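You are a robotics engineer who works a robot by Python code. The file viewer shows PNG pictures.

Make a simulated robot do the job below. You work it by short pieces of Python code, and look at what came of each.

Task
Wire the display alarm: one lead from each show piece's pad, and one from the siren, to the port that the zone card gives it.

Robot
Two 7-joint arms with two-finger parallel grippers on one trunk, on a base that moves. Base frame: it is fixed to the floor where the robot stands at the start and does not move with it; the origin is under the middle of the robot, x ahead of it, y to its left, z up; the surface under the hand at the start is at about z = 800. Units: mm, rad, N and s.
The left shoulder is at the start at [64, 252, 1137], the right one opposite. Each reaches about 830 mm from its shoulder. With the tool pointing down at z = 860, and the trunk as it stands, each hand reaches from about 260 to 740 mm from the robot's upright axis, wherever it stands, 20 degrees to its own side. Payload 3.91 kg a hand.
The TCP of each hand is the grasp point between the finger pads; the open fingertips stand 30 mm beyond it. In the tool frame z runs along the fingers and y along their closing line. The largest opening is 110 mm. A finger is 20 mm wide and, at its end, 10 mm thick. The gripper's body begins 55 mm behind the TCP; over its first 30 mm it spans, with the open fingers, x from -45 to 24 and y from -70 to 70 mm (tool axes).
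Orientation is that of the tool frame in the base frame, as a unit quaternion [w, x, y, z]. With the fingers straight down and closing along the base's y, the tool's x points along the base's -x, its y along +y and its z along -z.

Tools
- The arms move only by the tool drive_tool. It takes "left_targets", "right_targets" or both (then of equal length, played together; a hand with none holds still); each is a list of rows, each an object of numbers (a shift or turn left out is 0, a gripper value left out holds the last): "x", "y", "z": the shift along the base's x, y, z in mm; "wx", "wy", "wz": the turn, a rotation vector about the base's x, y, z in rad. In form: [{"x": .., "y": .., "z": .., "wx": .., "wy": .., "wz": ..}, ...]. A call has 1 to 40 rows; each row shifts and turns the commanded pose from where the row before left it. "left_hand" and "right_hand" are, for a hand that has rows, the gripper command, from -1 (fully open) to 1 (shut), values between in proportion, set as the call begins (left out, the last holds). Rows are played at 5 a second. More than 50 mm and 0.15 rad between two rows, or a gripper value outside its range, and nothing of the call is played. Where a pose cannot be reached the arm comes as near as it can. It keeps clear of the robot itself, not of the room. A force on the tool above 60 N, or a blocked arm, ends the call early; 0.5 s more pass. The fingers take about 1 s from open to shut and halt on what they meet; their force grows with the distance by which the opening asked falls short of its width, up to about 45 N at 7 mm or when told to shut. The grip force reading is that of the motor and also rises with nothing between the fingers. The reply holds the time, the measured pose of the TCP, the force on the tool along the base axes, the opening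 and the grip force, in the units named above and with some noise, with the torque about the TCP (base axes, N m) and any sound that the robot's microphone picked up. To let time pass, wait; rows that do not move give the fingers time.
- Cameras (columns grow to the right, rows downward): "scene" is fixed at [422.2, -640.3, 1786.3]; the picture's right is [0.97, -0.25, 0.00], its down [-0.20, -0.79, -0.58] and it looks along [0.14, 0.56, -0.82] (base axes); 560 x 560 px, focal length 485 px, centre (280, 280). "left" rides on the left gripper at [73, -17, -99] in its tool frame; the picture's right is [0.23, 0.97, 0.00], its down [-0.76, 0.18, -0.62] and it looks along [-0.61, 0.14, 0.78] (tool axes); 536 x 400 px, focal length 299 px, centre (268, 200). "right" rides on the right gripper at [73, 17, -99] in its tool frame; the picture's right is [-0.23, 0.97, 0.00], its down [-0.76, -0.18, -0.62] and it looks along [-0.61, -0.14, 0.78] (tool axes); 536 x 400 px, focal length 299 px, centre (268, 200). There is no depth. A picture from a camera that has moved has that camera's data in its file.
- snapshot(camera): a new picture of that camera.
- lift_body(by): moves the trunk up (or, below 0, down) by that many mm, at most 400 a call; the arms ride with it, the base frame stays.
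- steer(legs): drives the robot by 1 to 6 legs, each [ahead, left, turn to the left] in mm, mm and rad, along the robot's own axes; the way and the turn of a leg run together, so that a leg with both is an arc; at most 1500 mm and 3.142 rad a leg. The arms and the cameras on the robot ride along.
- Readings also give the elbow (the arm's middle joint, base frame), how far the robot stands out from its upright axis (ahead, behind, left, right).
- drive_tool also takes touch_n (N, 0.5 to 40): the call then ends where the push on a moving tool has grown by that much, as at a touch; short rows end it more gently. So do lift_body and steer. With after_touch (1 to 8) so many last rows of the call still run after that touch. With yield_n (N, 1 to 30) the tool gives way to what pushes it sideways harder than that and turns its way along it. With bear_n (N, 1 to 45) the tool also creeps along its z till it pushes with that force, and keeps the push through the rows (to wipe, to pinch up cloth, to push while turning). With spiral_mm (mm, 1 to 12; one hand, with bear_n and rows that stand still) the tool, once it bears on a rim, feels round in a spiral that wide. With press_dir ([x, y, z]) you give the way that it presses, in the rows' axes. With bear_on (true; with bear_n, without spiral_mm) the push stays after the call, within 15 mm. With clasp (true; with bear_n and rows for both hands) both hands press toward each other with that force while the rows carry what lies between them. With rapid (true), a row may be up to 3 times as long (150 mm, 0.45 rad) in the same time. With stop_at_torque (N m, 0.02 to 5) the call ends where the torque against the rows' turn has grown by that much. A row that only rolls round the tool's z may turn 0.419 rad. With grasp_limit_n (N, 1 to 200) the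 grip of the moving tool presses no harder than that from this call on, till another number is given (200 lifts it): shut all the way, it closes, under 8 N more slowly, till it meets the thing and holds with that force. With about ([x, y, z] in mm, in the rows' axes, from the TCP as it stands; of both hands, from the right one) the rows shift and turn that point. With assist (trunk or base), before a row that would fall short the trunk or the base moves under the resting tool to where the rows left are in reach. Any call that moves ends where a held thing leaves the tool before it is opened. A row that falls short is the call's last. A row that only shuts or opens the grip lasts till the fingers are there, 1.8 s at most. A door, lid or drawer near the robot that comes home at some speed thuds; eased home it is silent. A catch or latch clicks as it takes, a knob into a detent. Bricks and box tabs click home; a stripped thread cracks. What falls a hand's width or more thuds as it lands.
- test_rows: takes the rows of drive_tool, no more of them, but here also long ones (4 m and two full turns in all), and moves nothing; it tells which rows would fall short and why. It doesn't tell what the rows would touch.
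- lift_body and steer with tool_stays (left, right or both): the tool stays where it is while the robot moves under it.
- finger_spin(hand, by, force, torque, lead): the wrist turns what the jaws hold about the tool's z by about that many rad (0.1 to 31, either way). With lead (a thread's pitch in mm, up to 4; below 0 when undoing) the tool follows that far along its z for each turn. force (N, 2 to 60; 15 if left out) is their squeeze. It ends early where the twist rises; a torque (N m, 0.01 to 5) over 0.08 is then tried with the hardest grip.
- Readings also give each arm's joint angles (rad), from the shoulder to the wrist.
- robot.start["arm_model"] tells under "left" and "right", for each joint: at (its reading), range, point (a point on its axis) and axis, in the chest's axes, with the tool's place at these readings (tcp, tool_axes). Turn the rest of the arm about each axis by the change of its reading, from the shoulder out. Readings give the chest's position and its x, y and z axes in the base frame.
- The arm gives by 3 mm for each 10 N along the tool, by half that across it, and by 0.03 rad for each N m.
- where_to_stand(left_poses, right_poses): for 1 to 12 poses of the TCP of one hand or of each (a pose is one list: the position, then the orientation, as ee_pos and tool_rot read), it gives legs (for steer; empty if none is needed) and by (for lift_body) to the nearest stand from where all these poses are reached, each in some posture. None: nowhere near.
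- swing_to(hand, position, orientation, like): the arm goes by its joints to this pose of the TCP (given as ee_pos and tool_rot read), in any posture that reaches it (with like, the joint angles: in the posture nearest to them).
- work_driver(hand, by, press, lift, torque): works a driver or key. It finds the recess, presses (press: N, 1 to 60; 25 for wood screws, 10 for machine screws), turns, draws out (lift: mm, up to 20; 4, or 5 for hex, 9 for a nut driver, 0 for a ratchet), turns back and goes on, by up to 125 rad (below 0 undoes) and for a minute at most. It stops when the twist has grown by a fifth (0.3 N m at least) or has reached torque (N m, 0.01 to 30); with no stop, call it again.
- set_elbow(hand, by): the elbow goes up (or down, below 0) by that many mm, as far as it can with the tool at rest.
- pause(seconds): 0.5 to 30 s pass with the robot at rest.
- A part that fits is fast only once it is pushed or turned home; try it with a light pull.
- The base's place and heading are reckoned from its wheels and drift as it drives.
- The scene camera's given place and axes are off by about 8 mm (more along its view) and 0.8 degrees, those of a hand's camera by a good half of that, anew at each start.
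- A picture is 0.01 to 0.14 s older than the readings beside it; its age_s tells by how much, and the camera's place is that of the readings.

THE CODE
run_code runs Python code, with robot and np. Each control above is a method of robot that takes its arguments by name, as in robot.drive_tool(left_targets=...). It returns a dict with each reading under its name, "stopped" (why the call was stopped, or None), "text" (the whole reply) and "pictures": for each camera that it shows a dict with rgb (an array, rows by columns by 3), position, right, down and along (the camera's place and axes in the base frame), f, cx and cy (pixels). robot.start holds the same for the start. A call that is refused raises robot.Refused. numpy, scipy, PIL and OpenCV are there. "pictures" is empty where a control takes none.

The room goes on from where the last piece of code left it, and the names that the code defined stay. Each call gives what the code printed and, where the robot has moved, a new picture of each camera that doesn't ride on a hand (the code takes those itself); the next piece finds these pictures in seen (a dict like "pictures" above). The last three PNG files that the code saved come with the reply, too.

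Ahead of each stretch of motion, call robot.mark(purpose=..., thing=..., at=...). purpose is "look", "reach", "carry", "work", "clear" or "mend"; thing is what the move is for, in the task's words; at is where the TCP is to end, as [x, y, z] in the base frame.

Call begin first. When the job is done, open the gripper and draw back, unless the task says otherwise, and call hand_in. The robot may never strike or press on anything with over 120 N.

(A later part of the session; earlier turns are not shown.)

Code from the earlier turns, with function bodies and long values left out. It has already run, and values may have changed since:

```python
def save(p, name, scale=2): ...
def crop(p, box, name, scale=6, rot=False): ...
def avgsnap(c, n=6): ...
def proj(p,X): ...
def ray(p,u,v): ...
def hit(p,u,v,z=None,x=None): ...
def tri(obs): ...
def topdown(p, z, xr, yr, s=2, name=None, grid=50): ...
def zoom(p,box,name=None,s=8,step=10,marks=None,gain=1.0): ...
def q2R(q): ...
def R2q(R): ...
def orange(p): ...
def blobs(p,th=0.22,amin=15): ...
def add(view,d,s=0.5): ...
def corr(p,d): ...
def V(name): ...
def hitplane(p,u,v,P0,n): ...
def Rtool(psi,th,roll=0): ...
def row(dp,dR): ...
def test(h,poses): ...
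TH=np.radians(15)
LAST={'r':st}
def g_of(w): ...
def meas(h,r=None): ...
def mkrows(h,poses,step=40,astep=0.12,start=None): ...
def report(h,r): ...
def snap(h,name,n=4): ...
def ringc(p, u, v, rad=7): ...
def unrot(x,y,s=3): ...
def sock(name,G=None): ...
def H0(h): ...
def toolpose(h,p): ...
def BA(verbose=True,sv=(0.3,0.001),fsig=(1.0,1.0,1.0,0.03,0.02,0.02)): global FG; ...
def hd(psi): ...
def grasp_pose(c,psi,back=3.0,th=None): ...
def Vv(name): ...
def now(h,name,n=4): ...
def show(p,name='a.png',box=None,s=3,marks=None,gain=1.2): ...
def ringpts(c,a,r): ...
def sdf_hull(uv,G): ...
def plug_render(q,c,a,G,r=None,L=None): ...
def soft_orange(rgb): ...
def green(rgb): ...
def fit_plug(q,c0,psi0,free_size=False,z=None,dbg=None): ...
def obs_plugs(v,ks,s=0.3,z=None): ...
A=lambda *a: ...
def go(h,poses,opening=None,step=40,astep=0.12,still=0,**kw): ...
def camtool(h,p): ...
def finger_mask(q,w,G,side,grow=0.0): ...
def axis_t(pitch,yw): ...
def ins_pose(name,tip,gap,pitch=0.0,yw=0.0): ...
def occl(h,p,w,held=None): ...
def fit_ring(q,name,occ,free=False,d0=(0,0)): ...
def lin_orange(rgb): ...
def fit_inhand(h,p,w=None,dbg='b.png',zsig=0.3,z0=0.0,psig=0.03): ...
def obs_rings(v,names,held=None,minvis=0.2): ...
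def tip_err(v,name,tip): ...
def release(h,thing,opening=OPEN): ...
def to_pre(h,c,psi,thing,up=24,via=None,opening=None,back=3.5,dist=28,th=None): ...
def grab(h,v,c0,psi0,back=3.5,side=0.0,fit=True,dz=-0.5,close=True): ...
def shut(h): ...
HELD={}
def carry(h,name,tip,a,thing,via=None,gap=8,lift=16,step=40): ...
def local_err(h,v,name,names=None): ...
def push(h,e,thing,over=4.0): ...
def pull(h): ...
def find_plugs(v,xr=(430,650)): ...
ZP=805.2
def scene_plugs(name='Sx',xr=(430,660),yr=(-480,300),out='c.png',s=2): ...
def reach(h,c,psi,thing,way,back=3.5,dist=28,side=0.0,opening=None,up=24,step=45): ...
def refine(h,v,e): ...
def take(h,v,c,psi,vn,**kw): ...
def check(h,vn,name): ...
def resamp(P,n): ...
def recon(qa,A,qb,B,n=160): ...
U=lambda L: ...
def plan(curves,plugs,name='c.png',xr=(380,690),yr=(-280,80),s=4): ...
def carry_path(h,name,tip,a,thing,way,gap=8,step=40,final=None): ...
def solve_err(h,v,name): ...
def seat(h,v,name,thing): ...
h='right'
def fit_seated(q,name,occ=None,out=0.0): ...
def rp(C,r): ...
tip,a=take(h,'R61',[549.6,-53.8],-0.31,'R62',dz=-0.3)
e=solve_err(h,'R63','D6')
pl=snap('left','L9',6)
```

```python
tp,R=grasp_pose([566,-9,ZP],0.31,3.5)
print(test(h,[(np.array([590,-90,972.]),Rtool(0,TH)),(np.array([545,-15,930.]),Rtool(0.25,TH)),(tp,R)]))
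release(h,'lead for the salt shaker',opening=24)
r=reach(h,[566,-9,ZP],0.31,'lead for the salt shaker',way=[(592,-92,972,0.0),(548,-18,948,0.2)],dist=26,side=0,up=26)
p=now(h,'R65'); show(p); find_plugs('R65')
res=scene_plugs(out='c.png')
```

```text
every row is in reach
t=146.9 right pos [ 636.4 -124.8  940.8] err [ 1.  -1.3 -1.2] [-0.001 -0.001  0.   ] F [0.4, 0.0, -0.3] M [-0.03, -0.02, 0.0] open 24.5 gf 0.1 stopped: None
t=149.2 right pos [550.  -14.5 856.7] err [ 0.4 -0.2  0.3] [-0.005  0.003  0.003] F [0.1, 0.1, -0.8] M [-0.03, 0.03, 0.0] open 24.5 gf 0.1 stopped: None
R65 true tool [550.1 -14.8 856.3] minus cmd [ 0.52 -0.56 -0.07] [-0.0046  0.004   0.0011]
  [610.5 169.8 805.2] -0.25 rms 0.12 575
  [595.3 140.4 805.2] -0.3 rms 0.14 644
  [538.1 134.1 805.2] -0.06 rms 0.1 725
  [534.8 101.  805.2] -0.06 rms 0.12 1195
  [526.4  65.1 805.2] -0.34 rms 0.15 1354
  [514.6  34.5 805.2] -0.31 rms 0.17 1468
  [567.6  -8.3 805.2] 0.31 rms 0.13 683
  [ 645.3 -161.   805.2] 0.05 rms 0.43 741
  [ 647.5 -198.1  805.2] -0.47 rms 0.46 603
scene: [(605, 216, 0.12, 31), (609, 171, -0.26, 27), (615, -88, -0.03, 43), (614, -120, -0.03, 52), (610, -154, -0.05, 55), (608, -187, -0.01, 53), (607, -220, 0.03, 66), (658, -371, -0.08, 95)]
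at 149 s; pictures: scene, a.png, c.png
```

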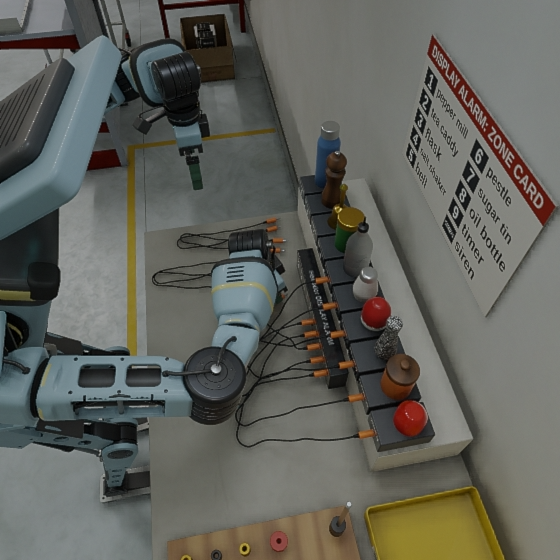

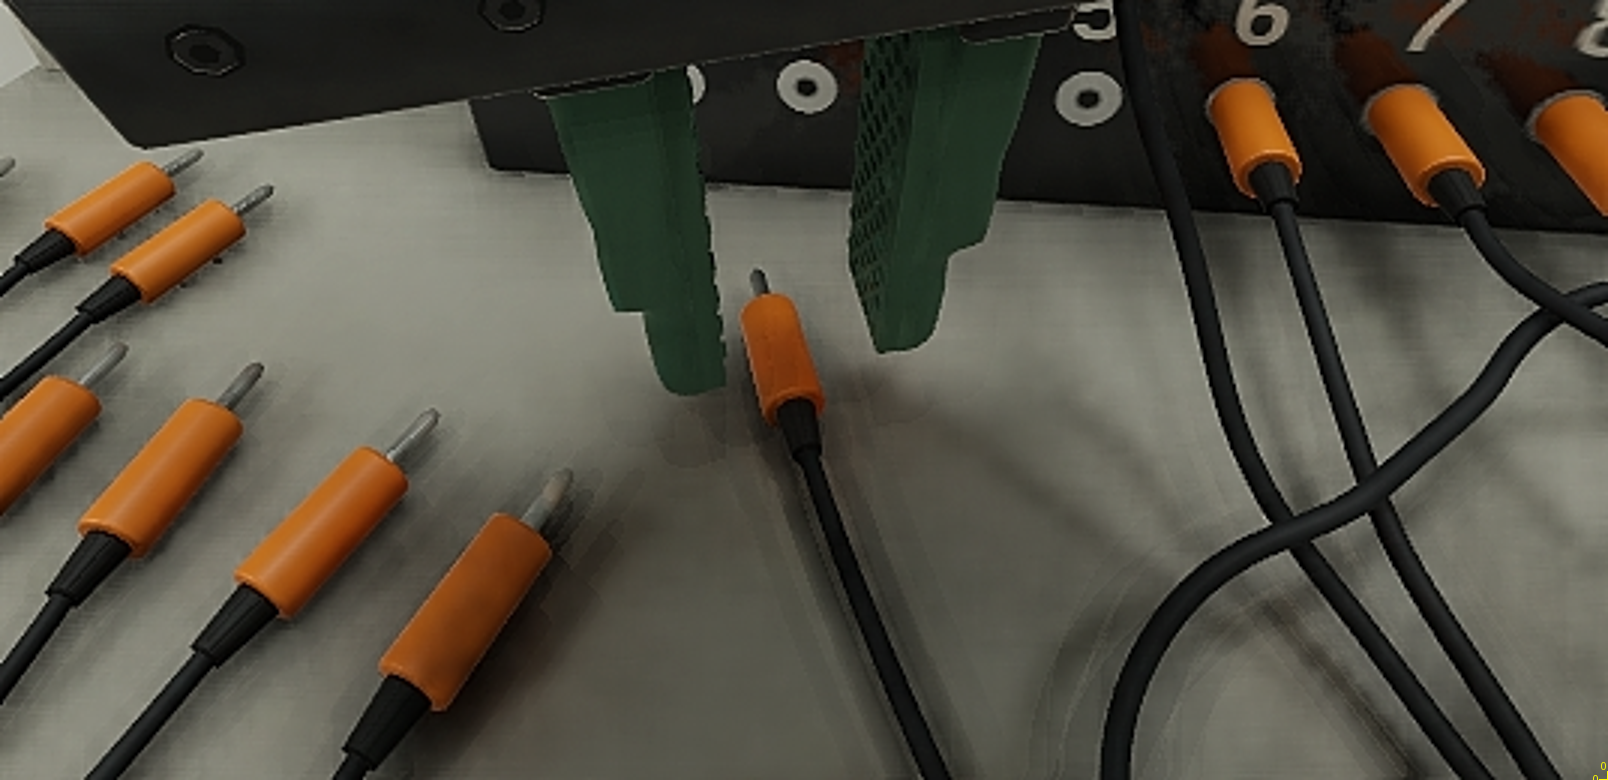

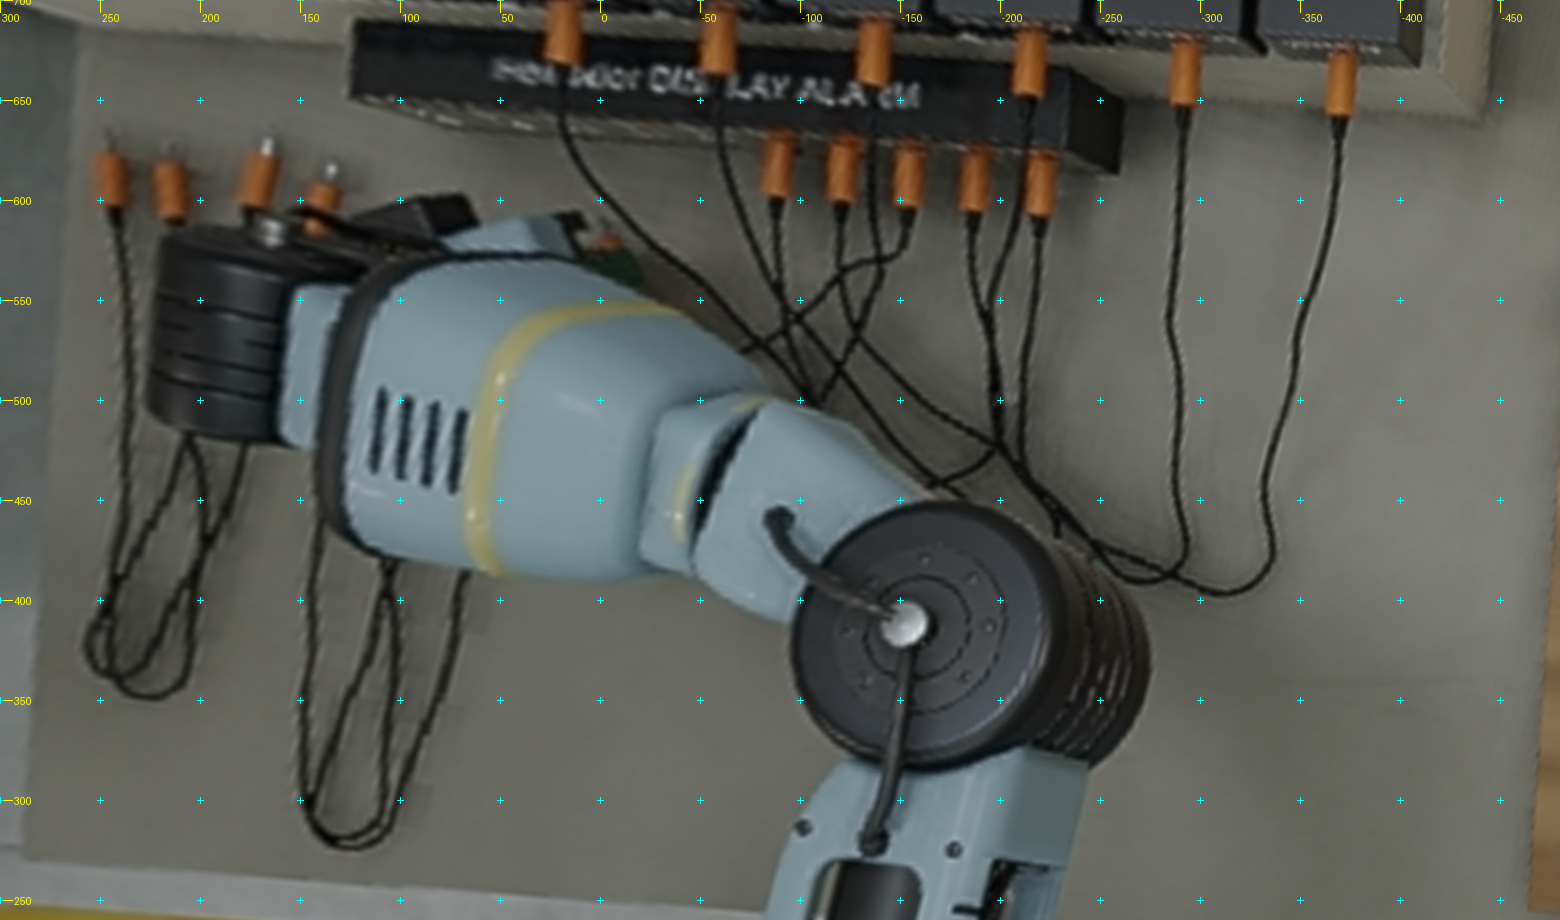

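```python
tip,a=take(h,'R65',[567.6,-8.3],0.31,'R66',dz=-0.3)
r=carry_path(h,'B4',tip,a,'lead for the salt shaker',way=[(557,-16,850,0.2,22)],final=[(-12,2,0)])
e=check(h,'R67','B4')
```

```text
plug [567.6  -8.3 805.2] 0.312 0.13
t=150.0 right pos [556.7 -10.8 830.8] err [-0.4  0.2  0.2] [-0.005  0.003  0.001] F [0.0, 0.9, 0.5] M [0.01, 0.01, -0.02] open 24.5 gf 0.4 stopped: None
t=150.8 right pos [556.8 -10.4 831.3] err [-0.3  0.6  0.6] [-0.001  0.006  0.   ] F [-0.5, 1.3, 2.0] M [0.07, 0.03, 0.0] open 10.3 gf 45.1 stopped: None
R66 true tool [556.3 -10.7 831.2] minus cmd [-0.85  0.33  0.57] [-0.0022  0.0044 -0.0012]
in hand: ahead 4.83 y 0.05 up -0.02 pitch 0.026 yaw 0.002 rms 0.075 tip [-31.51   0.1   36.21] px [283.9 192.8]
t=152.0 right pos [578.2 -39.2 858.8] err [ 0.1 -1.2  0.4] [-0.002  0.001  0.004] F [0.4, 0.5, 0.2] M [0.01, 0.01, 0.0] open 10.3 gf 44.9 stopped: None
R67 true tool [577.7 -38.4 858.6] minus cmd [-0.38 -0.43  0.17] [-0.0007  0.0011  0.003 ]
in hand: ahead 4.90 y 0.13 up -0.04 pitch 0.019 yaw 0.002 rms 0.067 tip [-31.62   0.19  36.06] px [284.1 193. ]
rings {'B1': ([0.87, -0.12], 1.02), 'B2': ([0.84, -0.15], 1.01), 'B3': ([0.83, -0.16], 0.88)}
gap, left, up: [ 8.37  1.19 -0.27]
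at 152 s; pictures: scene, a.png
```

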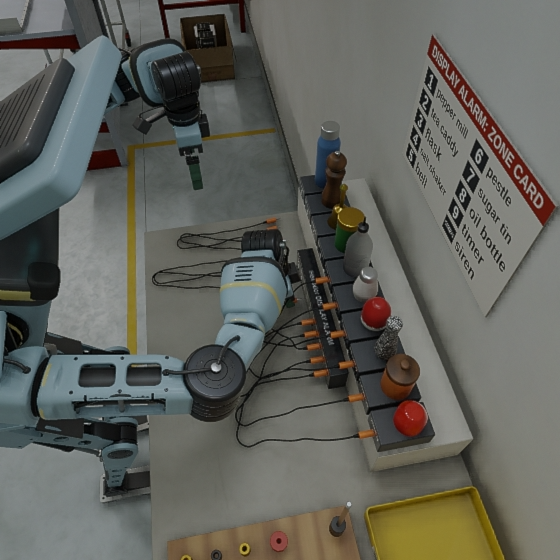

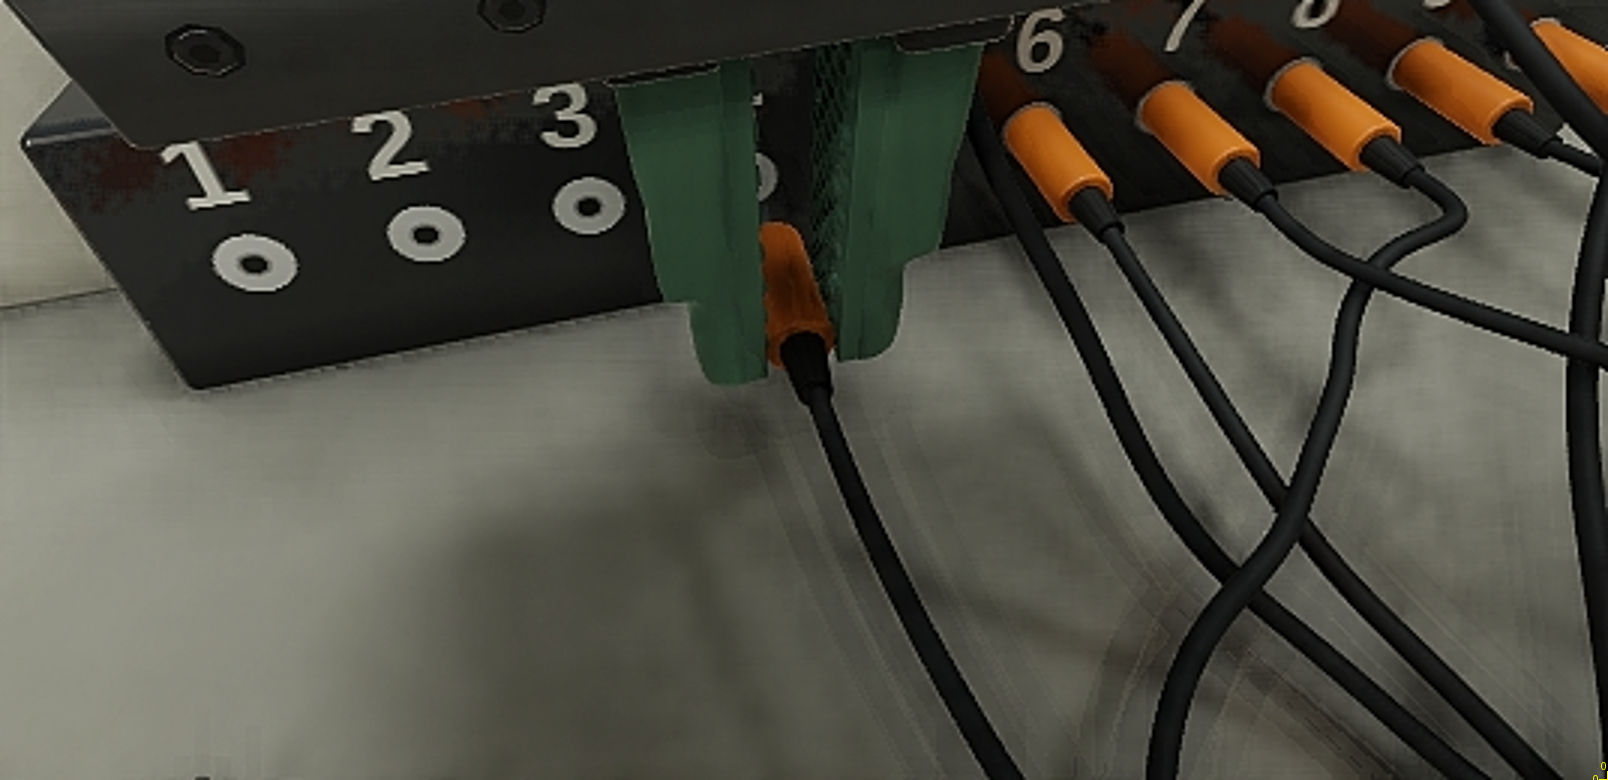

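```python
ok=seat(h,'R67','B4','lead for the salt shaker'); print(ok)
p=now(h,'R68'); show(p)
pl=snap('left','L10',6); show(pl,name='b.png',box=(0,0,536,260),s=3); find_plugs('L10')
for nm,c,ps in [('P8',[514.6,34.5],-0.31),('P7',[526.4,65],-0.33),('P6',[534.8,101],-0.06),('P5',[538,134],-0.06),('P4',[595,140],-0.3),('P3',[610,170],-0.27),('P2',[603,213],0.08),('P1',[608.4,243],0.09)]:
    tp,R=grasp_pose([*c,ZP],ps,3.5); print(nm,test(h,[(np.array([540,0,930.]),Rtool(ps,TH)),(tp,R)])[:110])
for nm in ['D4','D3','D2','D1','B1','B2','B3','B5']:
    tp,R=ins_pose(nm,HELD[h][0],-19); print(nm,test(h,[(np.array([560,0,940.]),R),(tp,R)])[:110])
```

```text
solved gap, left, up: [ 8.21  1.13 -0.16]
t=154.5 right pos [601.7 -40.2 857.1] err [-4.1 -1.4 -0.4] [-0.003  0.009  0.004] F [-8.1, -0.6, 0.6] M [-0.02, 0.15, -0.07] open 10.3 gf 44.9 stopped: None
   >> ['heard: snap']
depth 14.8 True
t=155.1 right pos [601.5 -40.2 856.9] err [ 0.5 -1.7 -0.6] [-0.001  0.001  0.002] F [2.6, -0.8, -3.7] M [-0.02, 0.03, -0.03] open 10.3 gf 45.0 stopped: None
gave 0.2 pull 2.6
True
R68 true tool [602.4 -39.6 857.7] minus cmd [ 1.43 -1.15  0.2 ] [-0.0009  0.0005  0.0046]
  [608.7 242.7 805.2] 0.09 rms 0.11 100
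  [603.1 212.7 805.2] 0.08 rms 0.12 112
  [609.2 169.  805.2] -0.28 rms 0.11 107
  [593.8 139.7 805.2] -0.33 rms 0.11 118
  [537.2 133.4 805.2] -0.08 rms 0.1 149
  [533.4 100.6 805.2] -0.09 rms 0.1 157
  [525.   65.2 805.2] -0.34 rms 0.1 177
  [513.3  34.8 805.2] -0.33 rms 0.12 196
  [ 624.4 -125.6  805.2] -0.01 rms 0.34 66
P8 every row is in reach
P7 every row is in reach
P6 every row is in reach
P5 every row is in reach
P4 right hand would fall short: row 2 (row 2: the arm would meet the robot's body; short by 30.0 mm and 0.0 rad; 
P3 right hand would fall short: row 2 (row 2: the arm would meet the robot's body; short by 62.0 mm and 0.0 rad; 
P2 right hand would fall short: row 2 (row 2: the arm would meet the robot's body; short by 78.0 mm and 0.0 rad; 
P1 right hand would fall short: row 2 (row 2: the arm would meet the robot's body; short by 109.0 mm and 0.0 rad;
D4 every row is in reach
D3 right hand would fall short: row 2 (row 2: the arm would meet the robot's body; short by 5.0 mm and 0.0 rad; n
D2 right hand would fall short: row 2 (row 2: the arm would meet the robot's body; short by 60.0 mm and 0.0 rad; 
D1 right hand would fall short: row 2 (row 2: the arm would meet the robot's body; short by 119.0 mm and 0.0 rad;
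B1 every row is in reach
B2 every row is in reach
B3 every row is in reach
B5 every row is in reach
at 155 s; pictures: scene, a.png, b.png
```

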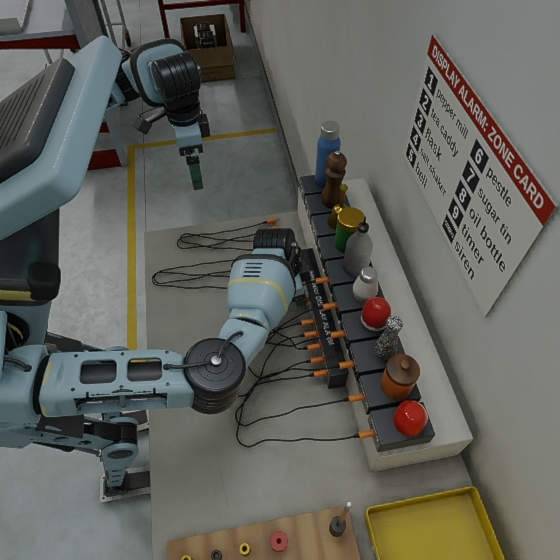

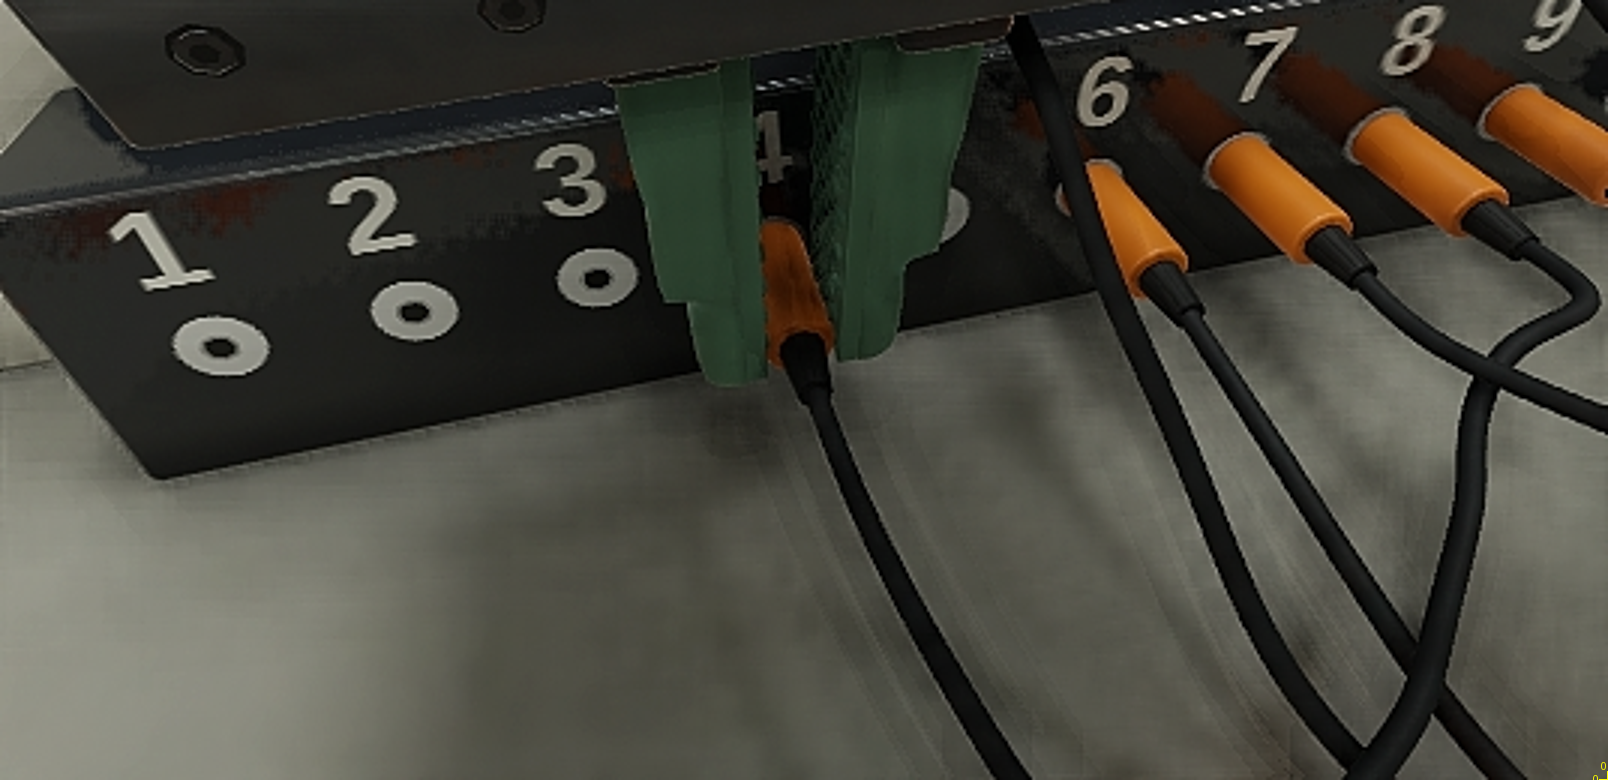

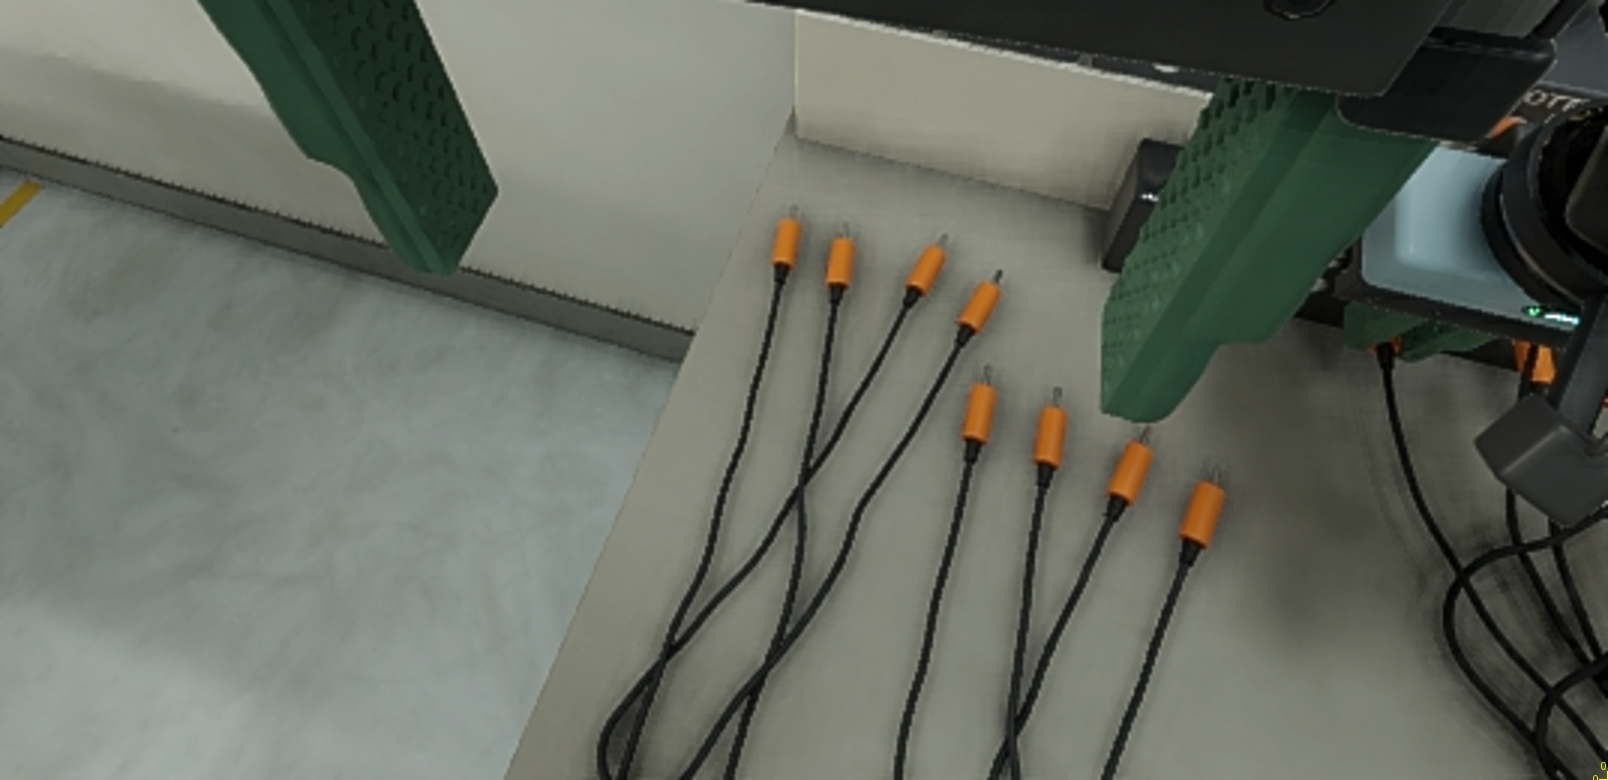

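```python
release(h,'lead for the salt shaker',opening=24)
r=reach(h,[514.6,34.5,ZP],-0.31,'lead for the tea caddy',way=[(568,-22,886,-0.12)],dist=26,side=0,up=26)
p=now(h,'R69'); show(p); find_plugs('R69')
res=scene_plugs(out='c.png')
```

```text
t=155.9 right pos [601.5 -38.5 859. ] err [ 0.5 -0.   1.5] [0.    0.001 0.006] F [0.7, 0.3, 0.5] M [-0.06, -0.02, -0.03] open 24.1 gf 0.0 stopped: None
t=157.8 right pos [498.9  40.3 858.7] err [0.7 0.5 2.3] [-0.001  0.004  0.002] F [0.2, 0.0, 0.6] M [0.03, 0.02, -0.01] open 24.5 gf 0.1 stopped: None
R69 true tool [497.3  39.  856.9] minus cmd [-0.92 -0.73  0.52] [-0.0016  0.0015  0.003 ]
  [608.3 169.  805.2] -0.27 rms 0.12 644
  [593.1 139.6 805.2] -0.31 rms 0.13 670
  [537.  133.4 805.2] -0.06 rms 0.12 1104
  [533.1 100.7 805.2] -0.08 rms 0.12 878
  [524.7  65.4 805.2] -0.33 rms 0.12 774
  [513.   35.3 805.2] -0.33 rms 0.11 727
scene: [(605, 216, 0.12, 31), (609, 171, -0.3, 26), (595, 143, -0.26, 27), (535, 103, -0.02, 29), (620, -23, 0.07, 43), (616, -88, 0.04, 47), (613, -120, 0.05, 48), (610, -154, 0.0, 54), (608, -187, -0.01, 53), (607, -220, 0.02, 65), (658, -371, -0.09, 98)]
at 158 s; pictures: scene, a.png, c.png
```

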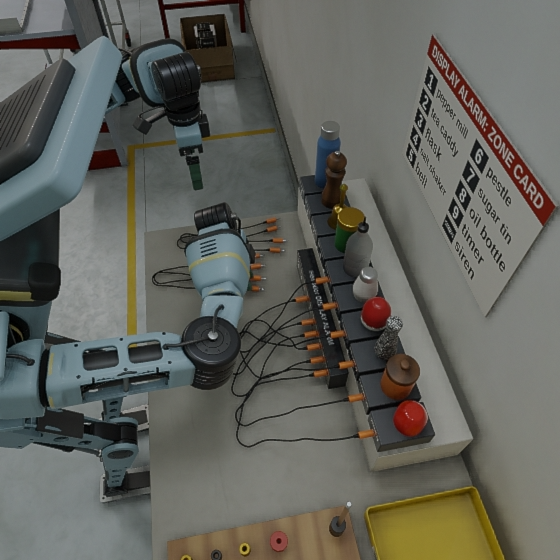

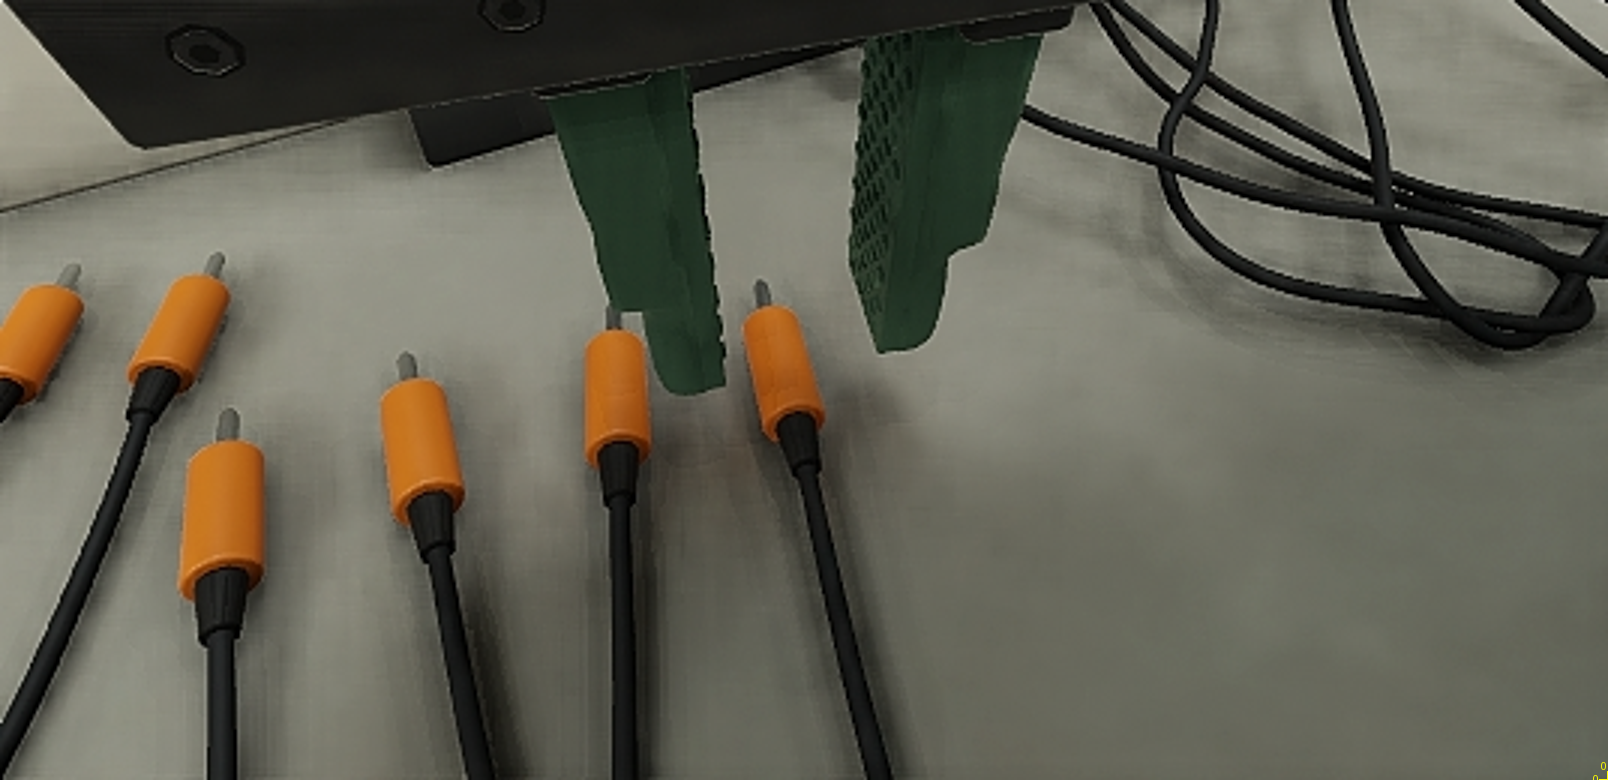

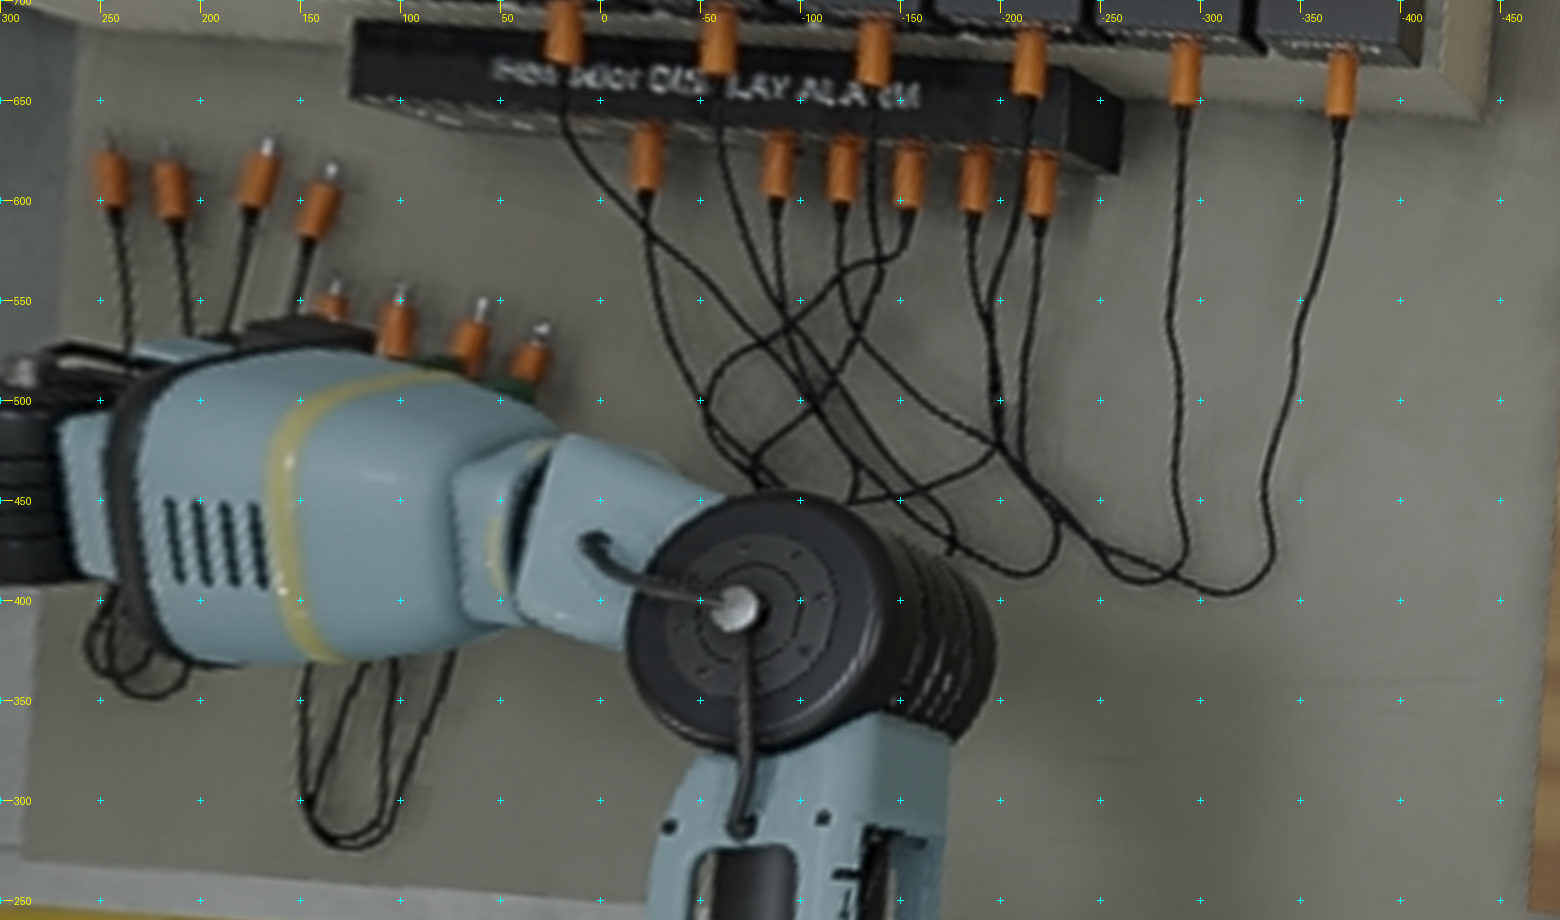

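```python
tip,a=take(h,'R69',[513.0,35.3],-0.33,'R70',dz=-0.6)
r=carry_path(h,'B2',tip,a,'lead for the tea caddy',way=[(512,35,853,-0.27,24)],final=[(-14,0,0)])
e=check(h,'R71','B2')
res=scene_plugs(out='c.png')
```

```text
plug [513.   35.3 805.2] -0.325 0.11
t=158.8 right pos [503.1  38.2 831.3] err [-0.9 -1.2  1. ] [-0.003 -0.004  0.005] F [0.3, -0.7, 1.4] M [-0.04, -0.02, 0.03] open 24.6 gf 0.1 stopped: None
t=159.6 right pos [503.2  38.3 831.4] err [-0.8 -1.1  1. ] [-0.004  0.004  0.005] F [0.6, -0.7, 0.4] M [0.0, 0.01, -0.01] open 10.4 gf 44.8 stopped: None
R70 true tool [503.3  38.3 832.2] minus cmd [-0.7  -1.15  1.79] [-0.0015  0.0049  0.0048]
in hand: ahead 4.80 y 0.10 up -0.03 pitch 0.018 yaw -0.000 rms 0.058 tip [-31.54   0.1   36.  ] px [284. 193.]
t=161.1 right pos [581.7  26.7 857.9] err [-0.8  0.9 -0.3] [-0.006 -0.003  0.005] F [-1.3, 1.4, -0.3] M [-0.02, 0.04, 0.02] open 10.4 gf 45.5 stopped: None
R71 true tool [583.4  24.9 858.4] minus cmd [ 0.85 -0.88  0.19] [-0.0063 -0.0018  0.0039]
in hand: ahead 4.77 y 0.13 up -0.03 pitch 0.017 yaw 0.001 rms 0.054 tip [-31.52   0.15  35.96] px [284. 193.]
rings {'B1': ([0.17, 0.62], 0.87), 'B5': ([1.02, 0.72], 1.03)}
gap, left, up: [7.04 1.31 0.39]
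scene: [(620, -23, 0.05, 42), (615, -88, 0.01, 45), (614, -120, 0.0, 51), (610, -154, -0.02, 55), (608, -187, -0.01, 56), (607, -220, 0.01, 68), (658, -371, -0.08, 95)]
at 161 s; pictures: scene, a.png, c.png
```

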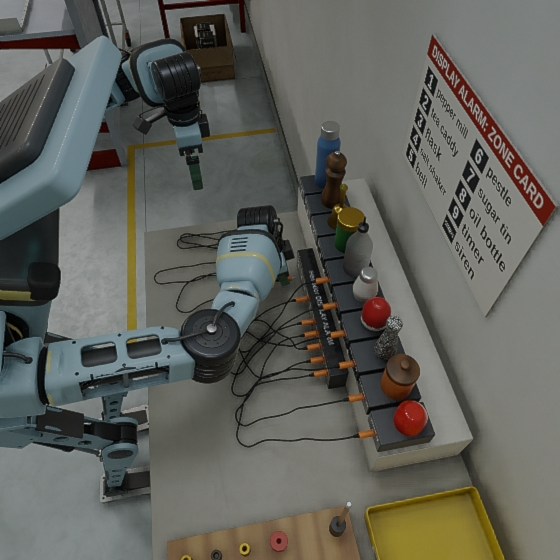

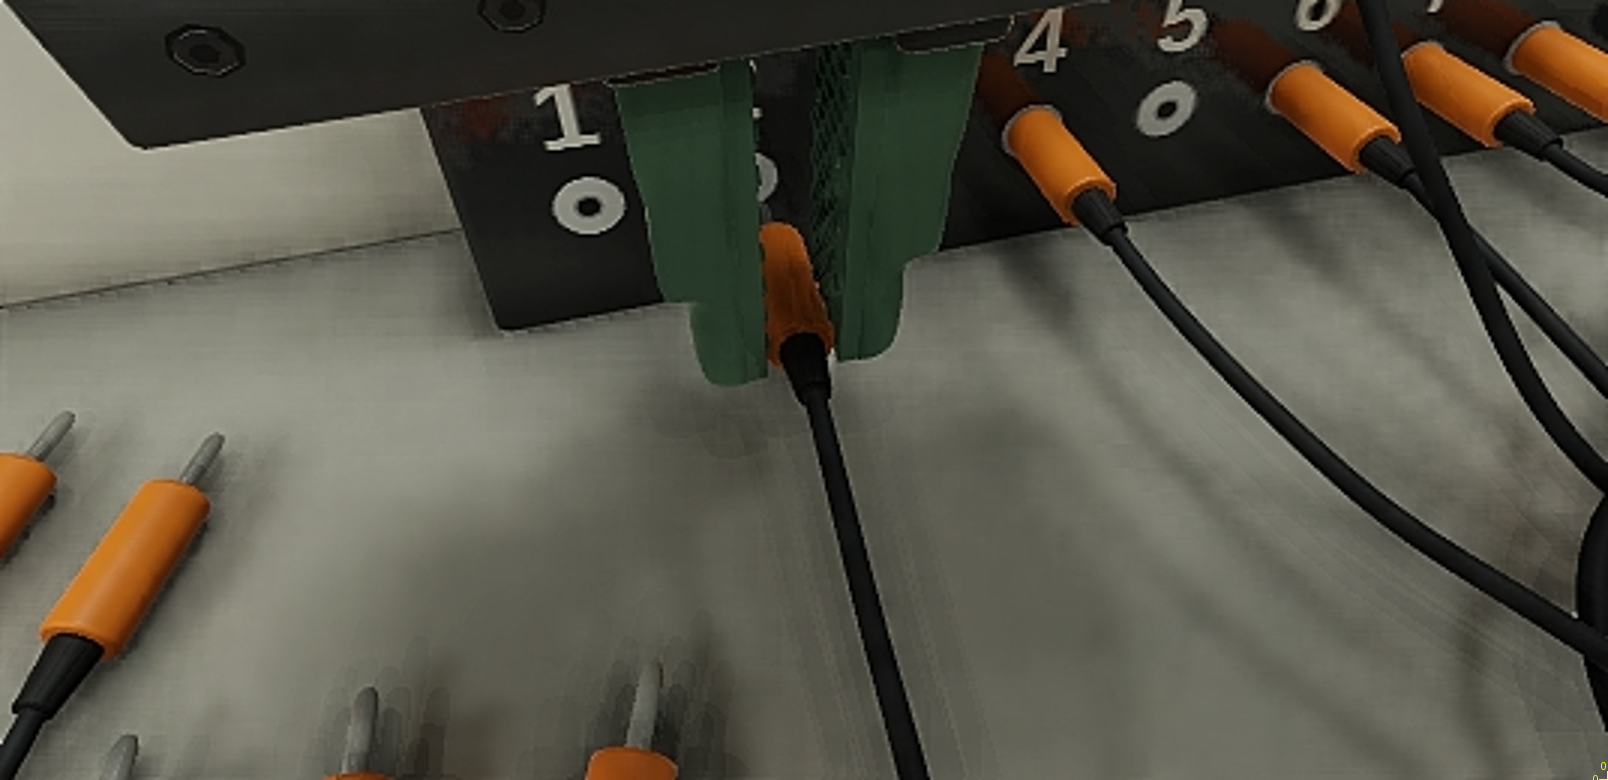

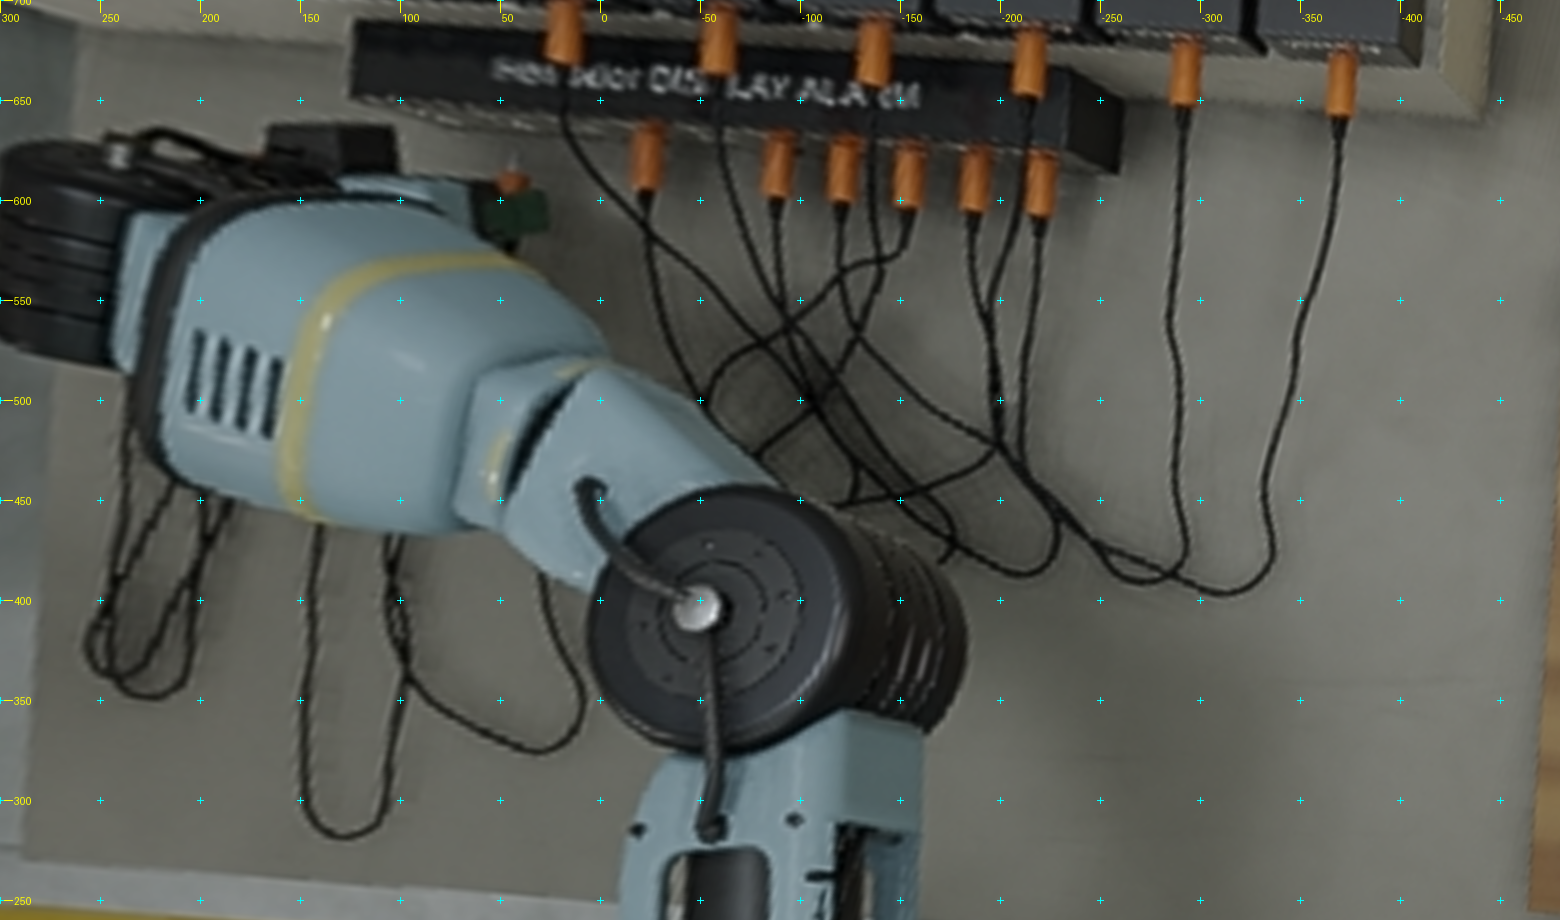

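```python
ok=seat(h,'R71','B2','lead for the tea caddy'); print(ok)
p=now(h,'R72'); show(p)
pl=snap('left','L11',6); show(pl,name='b.png',box=(0,0,536,260),s=3); find_plugs('L11')
res=scene_plugs(out='c.png')
print(LAST['r']['text'])
```

```text
solved gap, left, up: [ 7.97  1.08 -0.3 ]
t=163.5 right pos [605.2  23.9 857.1] err [-4.8 -1.1 -0.1] [-0.007  0.009  0.001] F [-8.3, -1.0, -0.2] M [-0.03, 0.16, -0.06] open 10.4 gf 45.1 stopped: None
   >> ['heard: snap']
depth 15.2 True
t=164.2 right pos [604.9  23.9 856.7] err [-0.2 -1.4 -0.5] [-0.006 -0.001  0.003] F [1.4, 0.1, -0.4] M [-0.03, -0.01, 0.0] open 10.4 gf 45.1 stopped: None
gave 0.3 pull 1.4
True
R72 true tool [604.9  24.2 857.8] minus cmd [-0.19 -1.13  0.56] [-0.0071 -0.0034  0.0001]
  [608.6 242.6 805.2] 0.09 rms 0.11 97
  [603.  212.7 805.2] 0.07 rms 0.12 111
  [609.1 169.  805.2] -0.29 rms 0.11 108
  [593.7 139.7 805.2] -0.32 rms 0.11 120
  [537.2 133.2 805.2] -0.09 rms 0.1 150
  [533.8  99.7 805.2] -0.03 rms 0.14 180
  [526.5  66.6 805.2] -0.39 rms 0.15 183
  [626.1 -58.5 805.2] -0.34 rms 0.26 79
  [ 627.  -126.9  805.2] 0.05 rms 0.29 112
  [ 629.5 -158.5  805.2] -0.19 rms 0.29 62
scene: [(620, -22, 0.04, 44), (615, -88, -0.01, 44), (614, -120, -0.01, 49), (611, -154, -0.01, 55), (608, -187, -0.01, 56), (607, -220, 0.01, 68), (658, -371, -0.08, 95)]
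t: 164.2
left_ee_pos: [430.8, 196.4, 1095.3]
left_tool_rot: [0.0, -0.001, 1.0, 0.001]
left_ft_force: [-0.6, -0.6, 0.3]
left_mean force: [-0.12, -0.04, -0.03]
left_moment: [0.01, 0.0, 0.0]
left_opening: 110.2
left_grip_force: 0.1
left_joint angles: [2.028, 0.733, -1.087, 1.991, 1.773, -2.007, 1.302]
left_elbow: [327.7, 454.9, 1153.2]
right_ee_pos: [604.9, 23.9, 856.7]
right_tool_rot: [0.131, 0.032, 0.991, -0.007]
right_ft_force: [1.4, 0.1, -0.4]
right_mean force: [1.09, -0.22, -1.01]
right_moment: [-0.03, -0.01, 0.0]
right_opening: 10.4
right_grip_force: 45.1
right_joint angles: [1.829, 0.023, -1.555, 1.114, 1.133, -1.395, 1.194]
right_elbow: [392.5, -229.6, 1068.9]
right joints allow a turn about the tool's z of: [2.269, -4.189]
trunk travel left (down, up): [-402.0, 113.0]
robot x, y, heading: [0.6, -0.2, -0.002]
stands out: [634.0, 290.0, 530.0, 310.0]
chest position: [45.2, -1.0, 1148.3]
chest axes: [[0.8941, 0.0, -0.4479], [0.0, 1.0, 0.0], [0.4479, 0.0, 0.8941]]
at 164 s; pictures: scene, a.png, b.png, c.png
```

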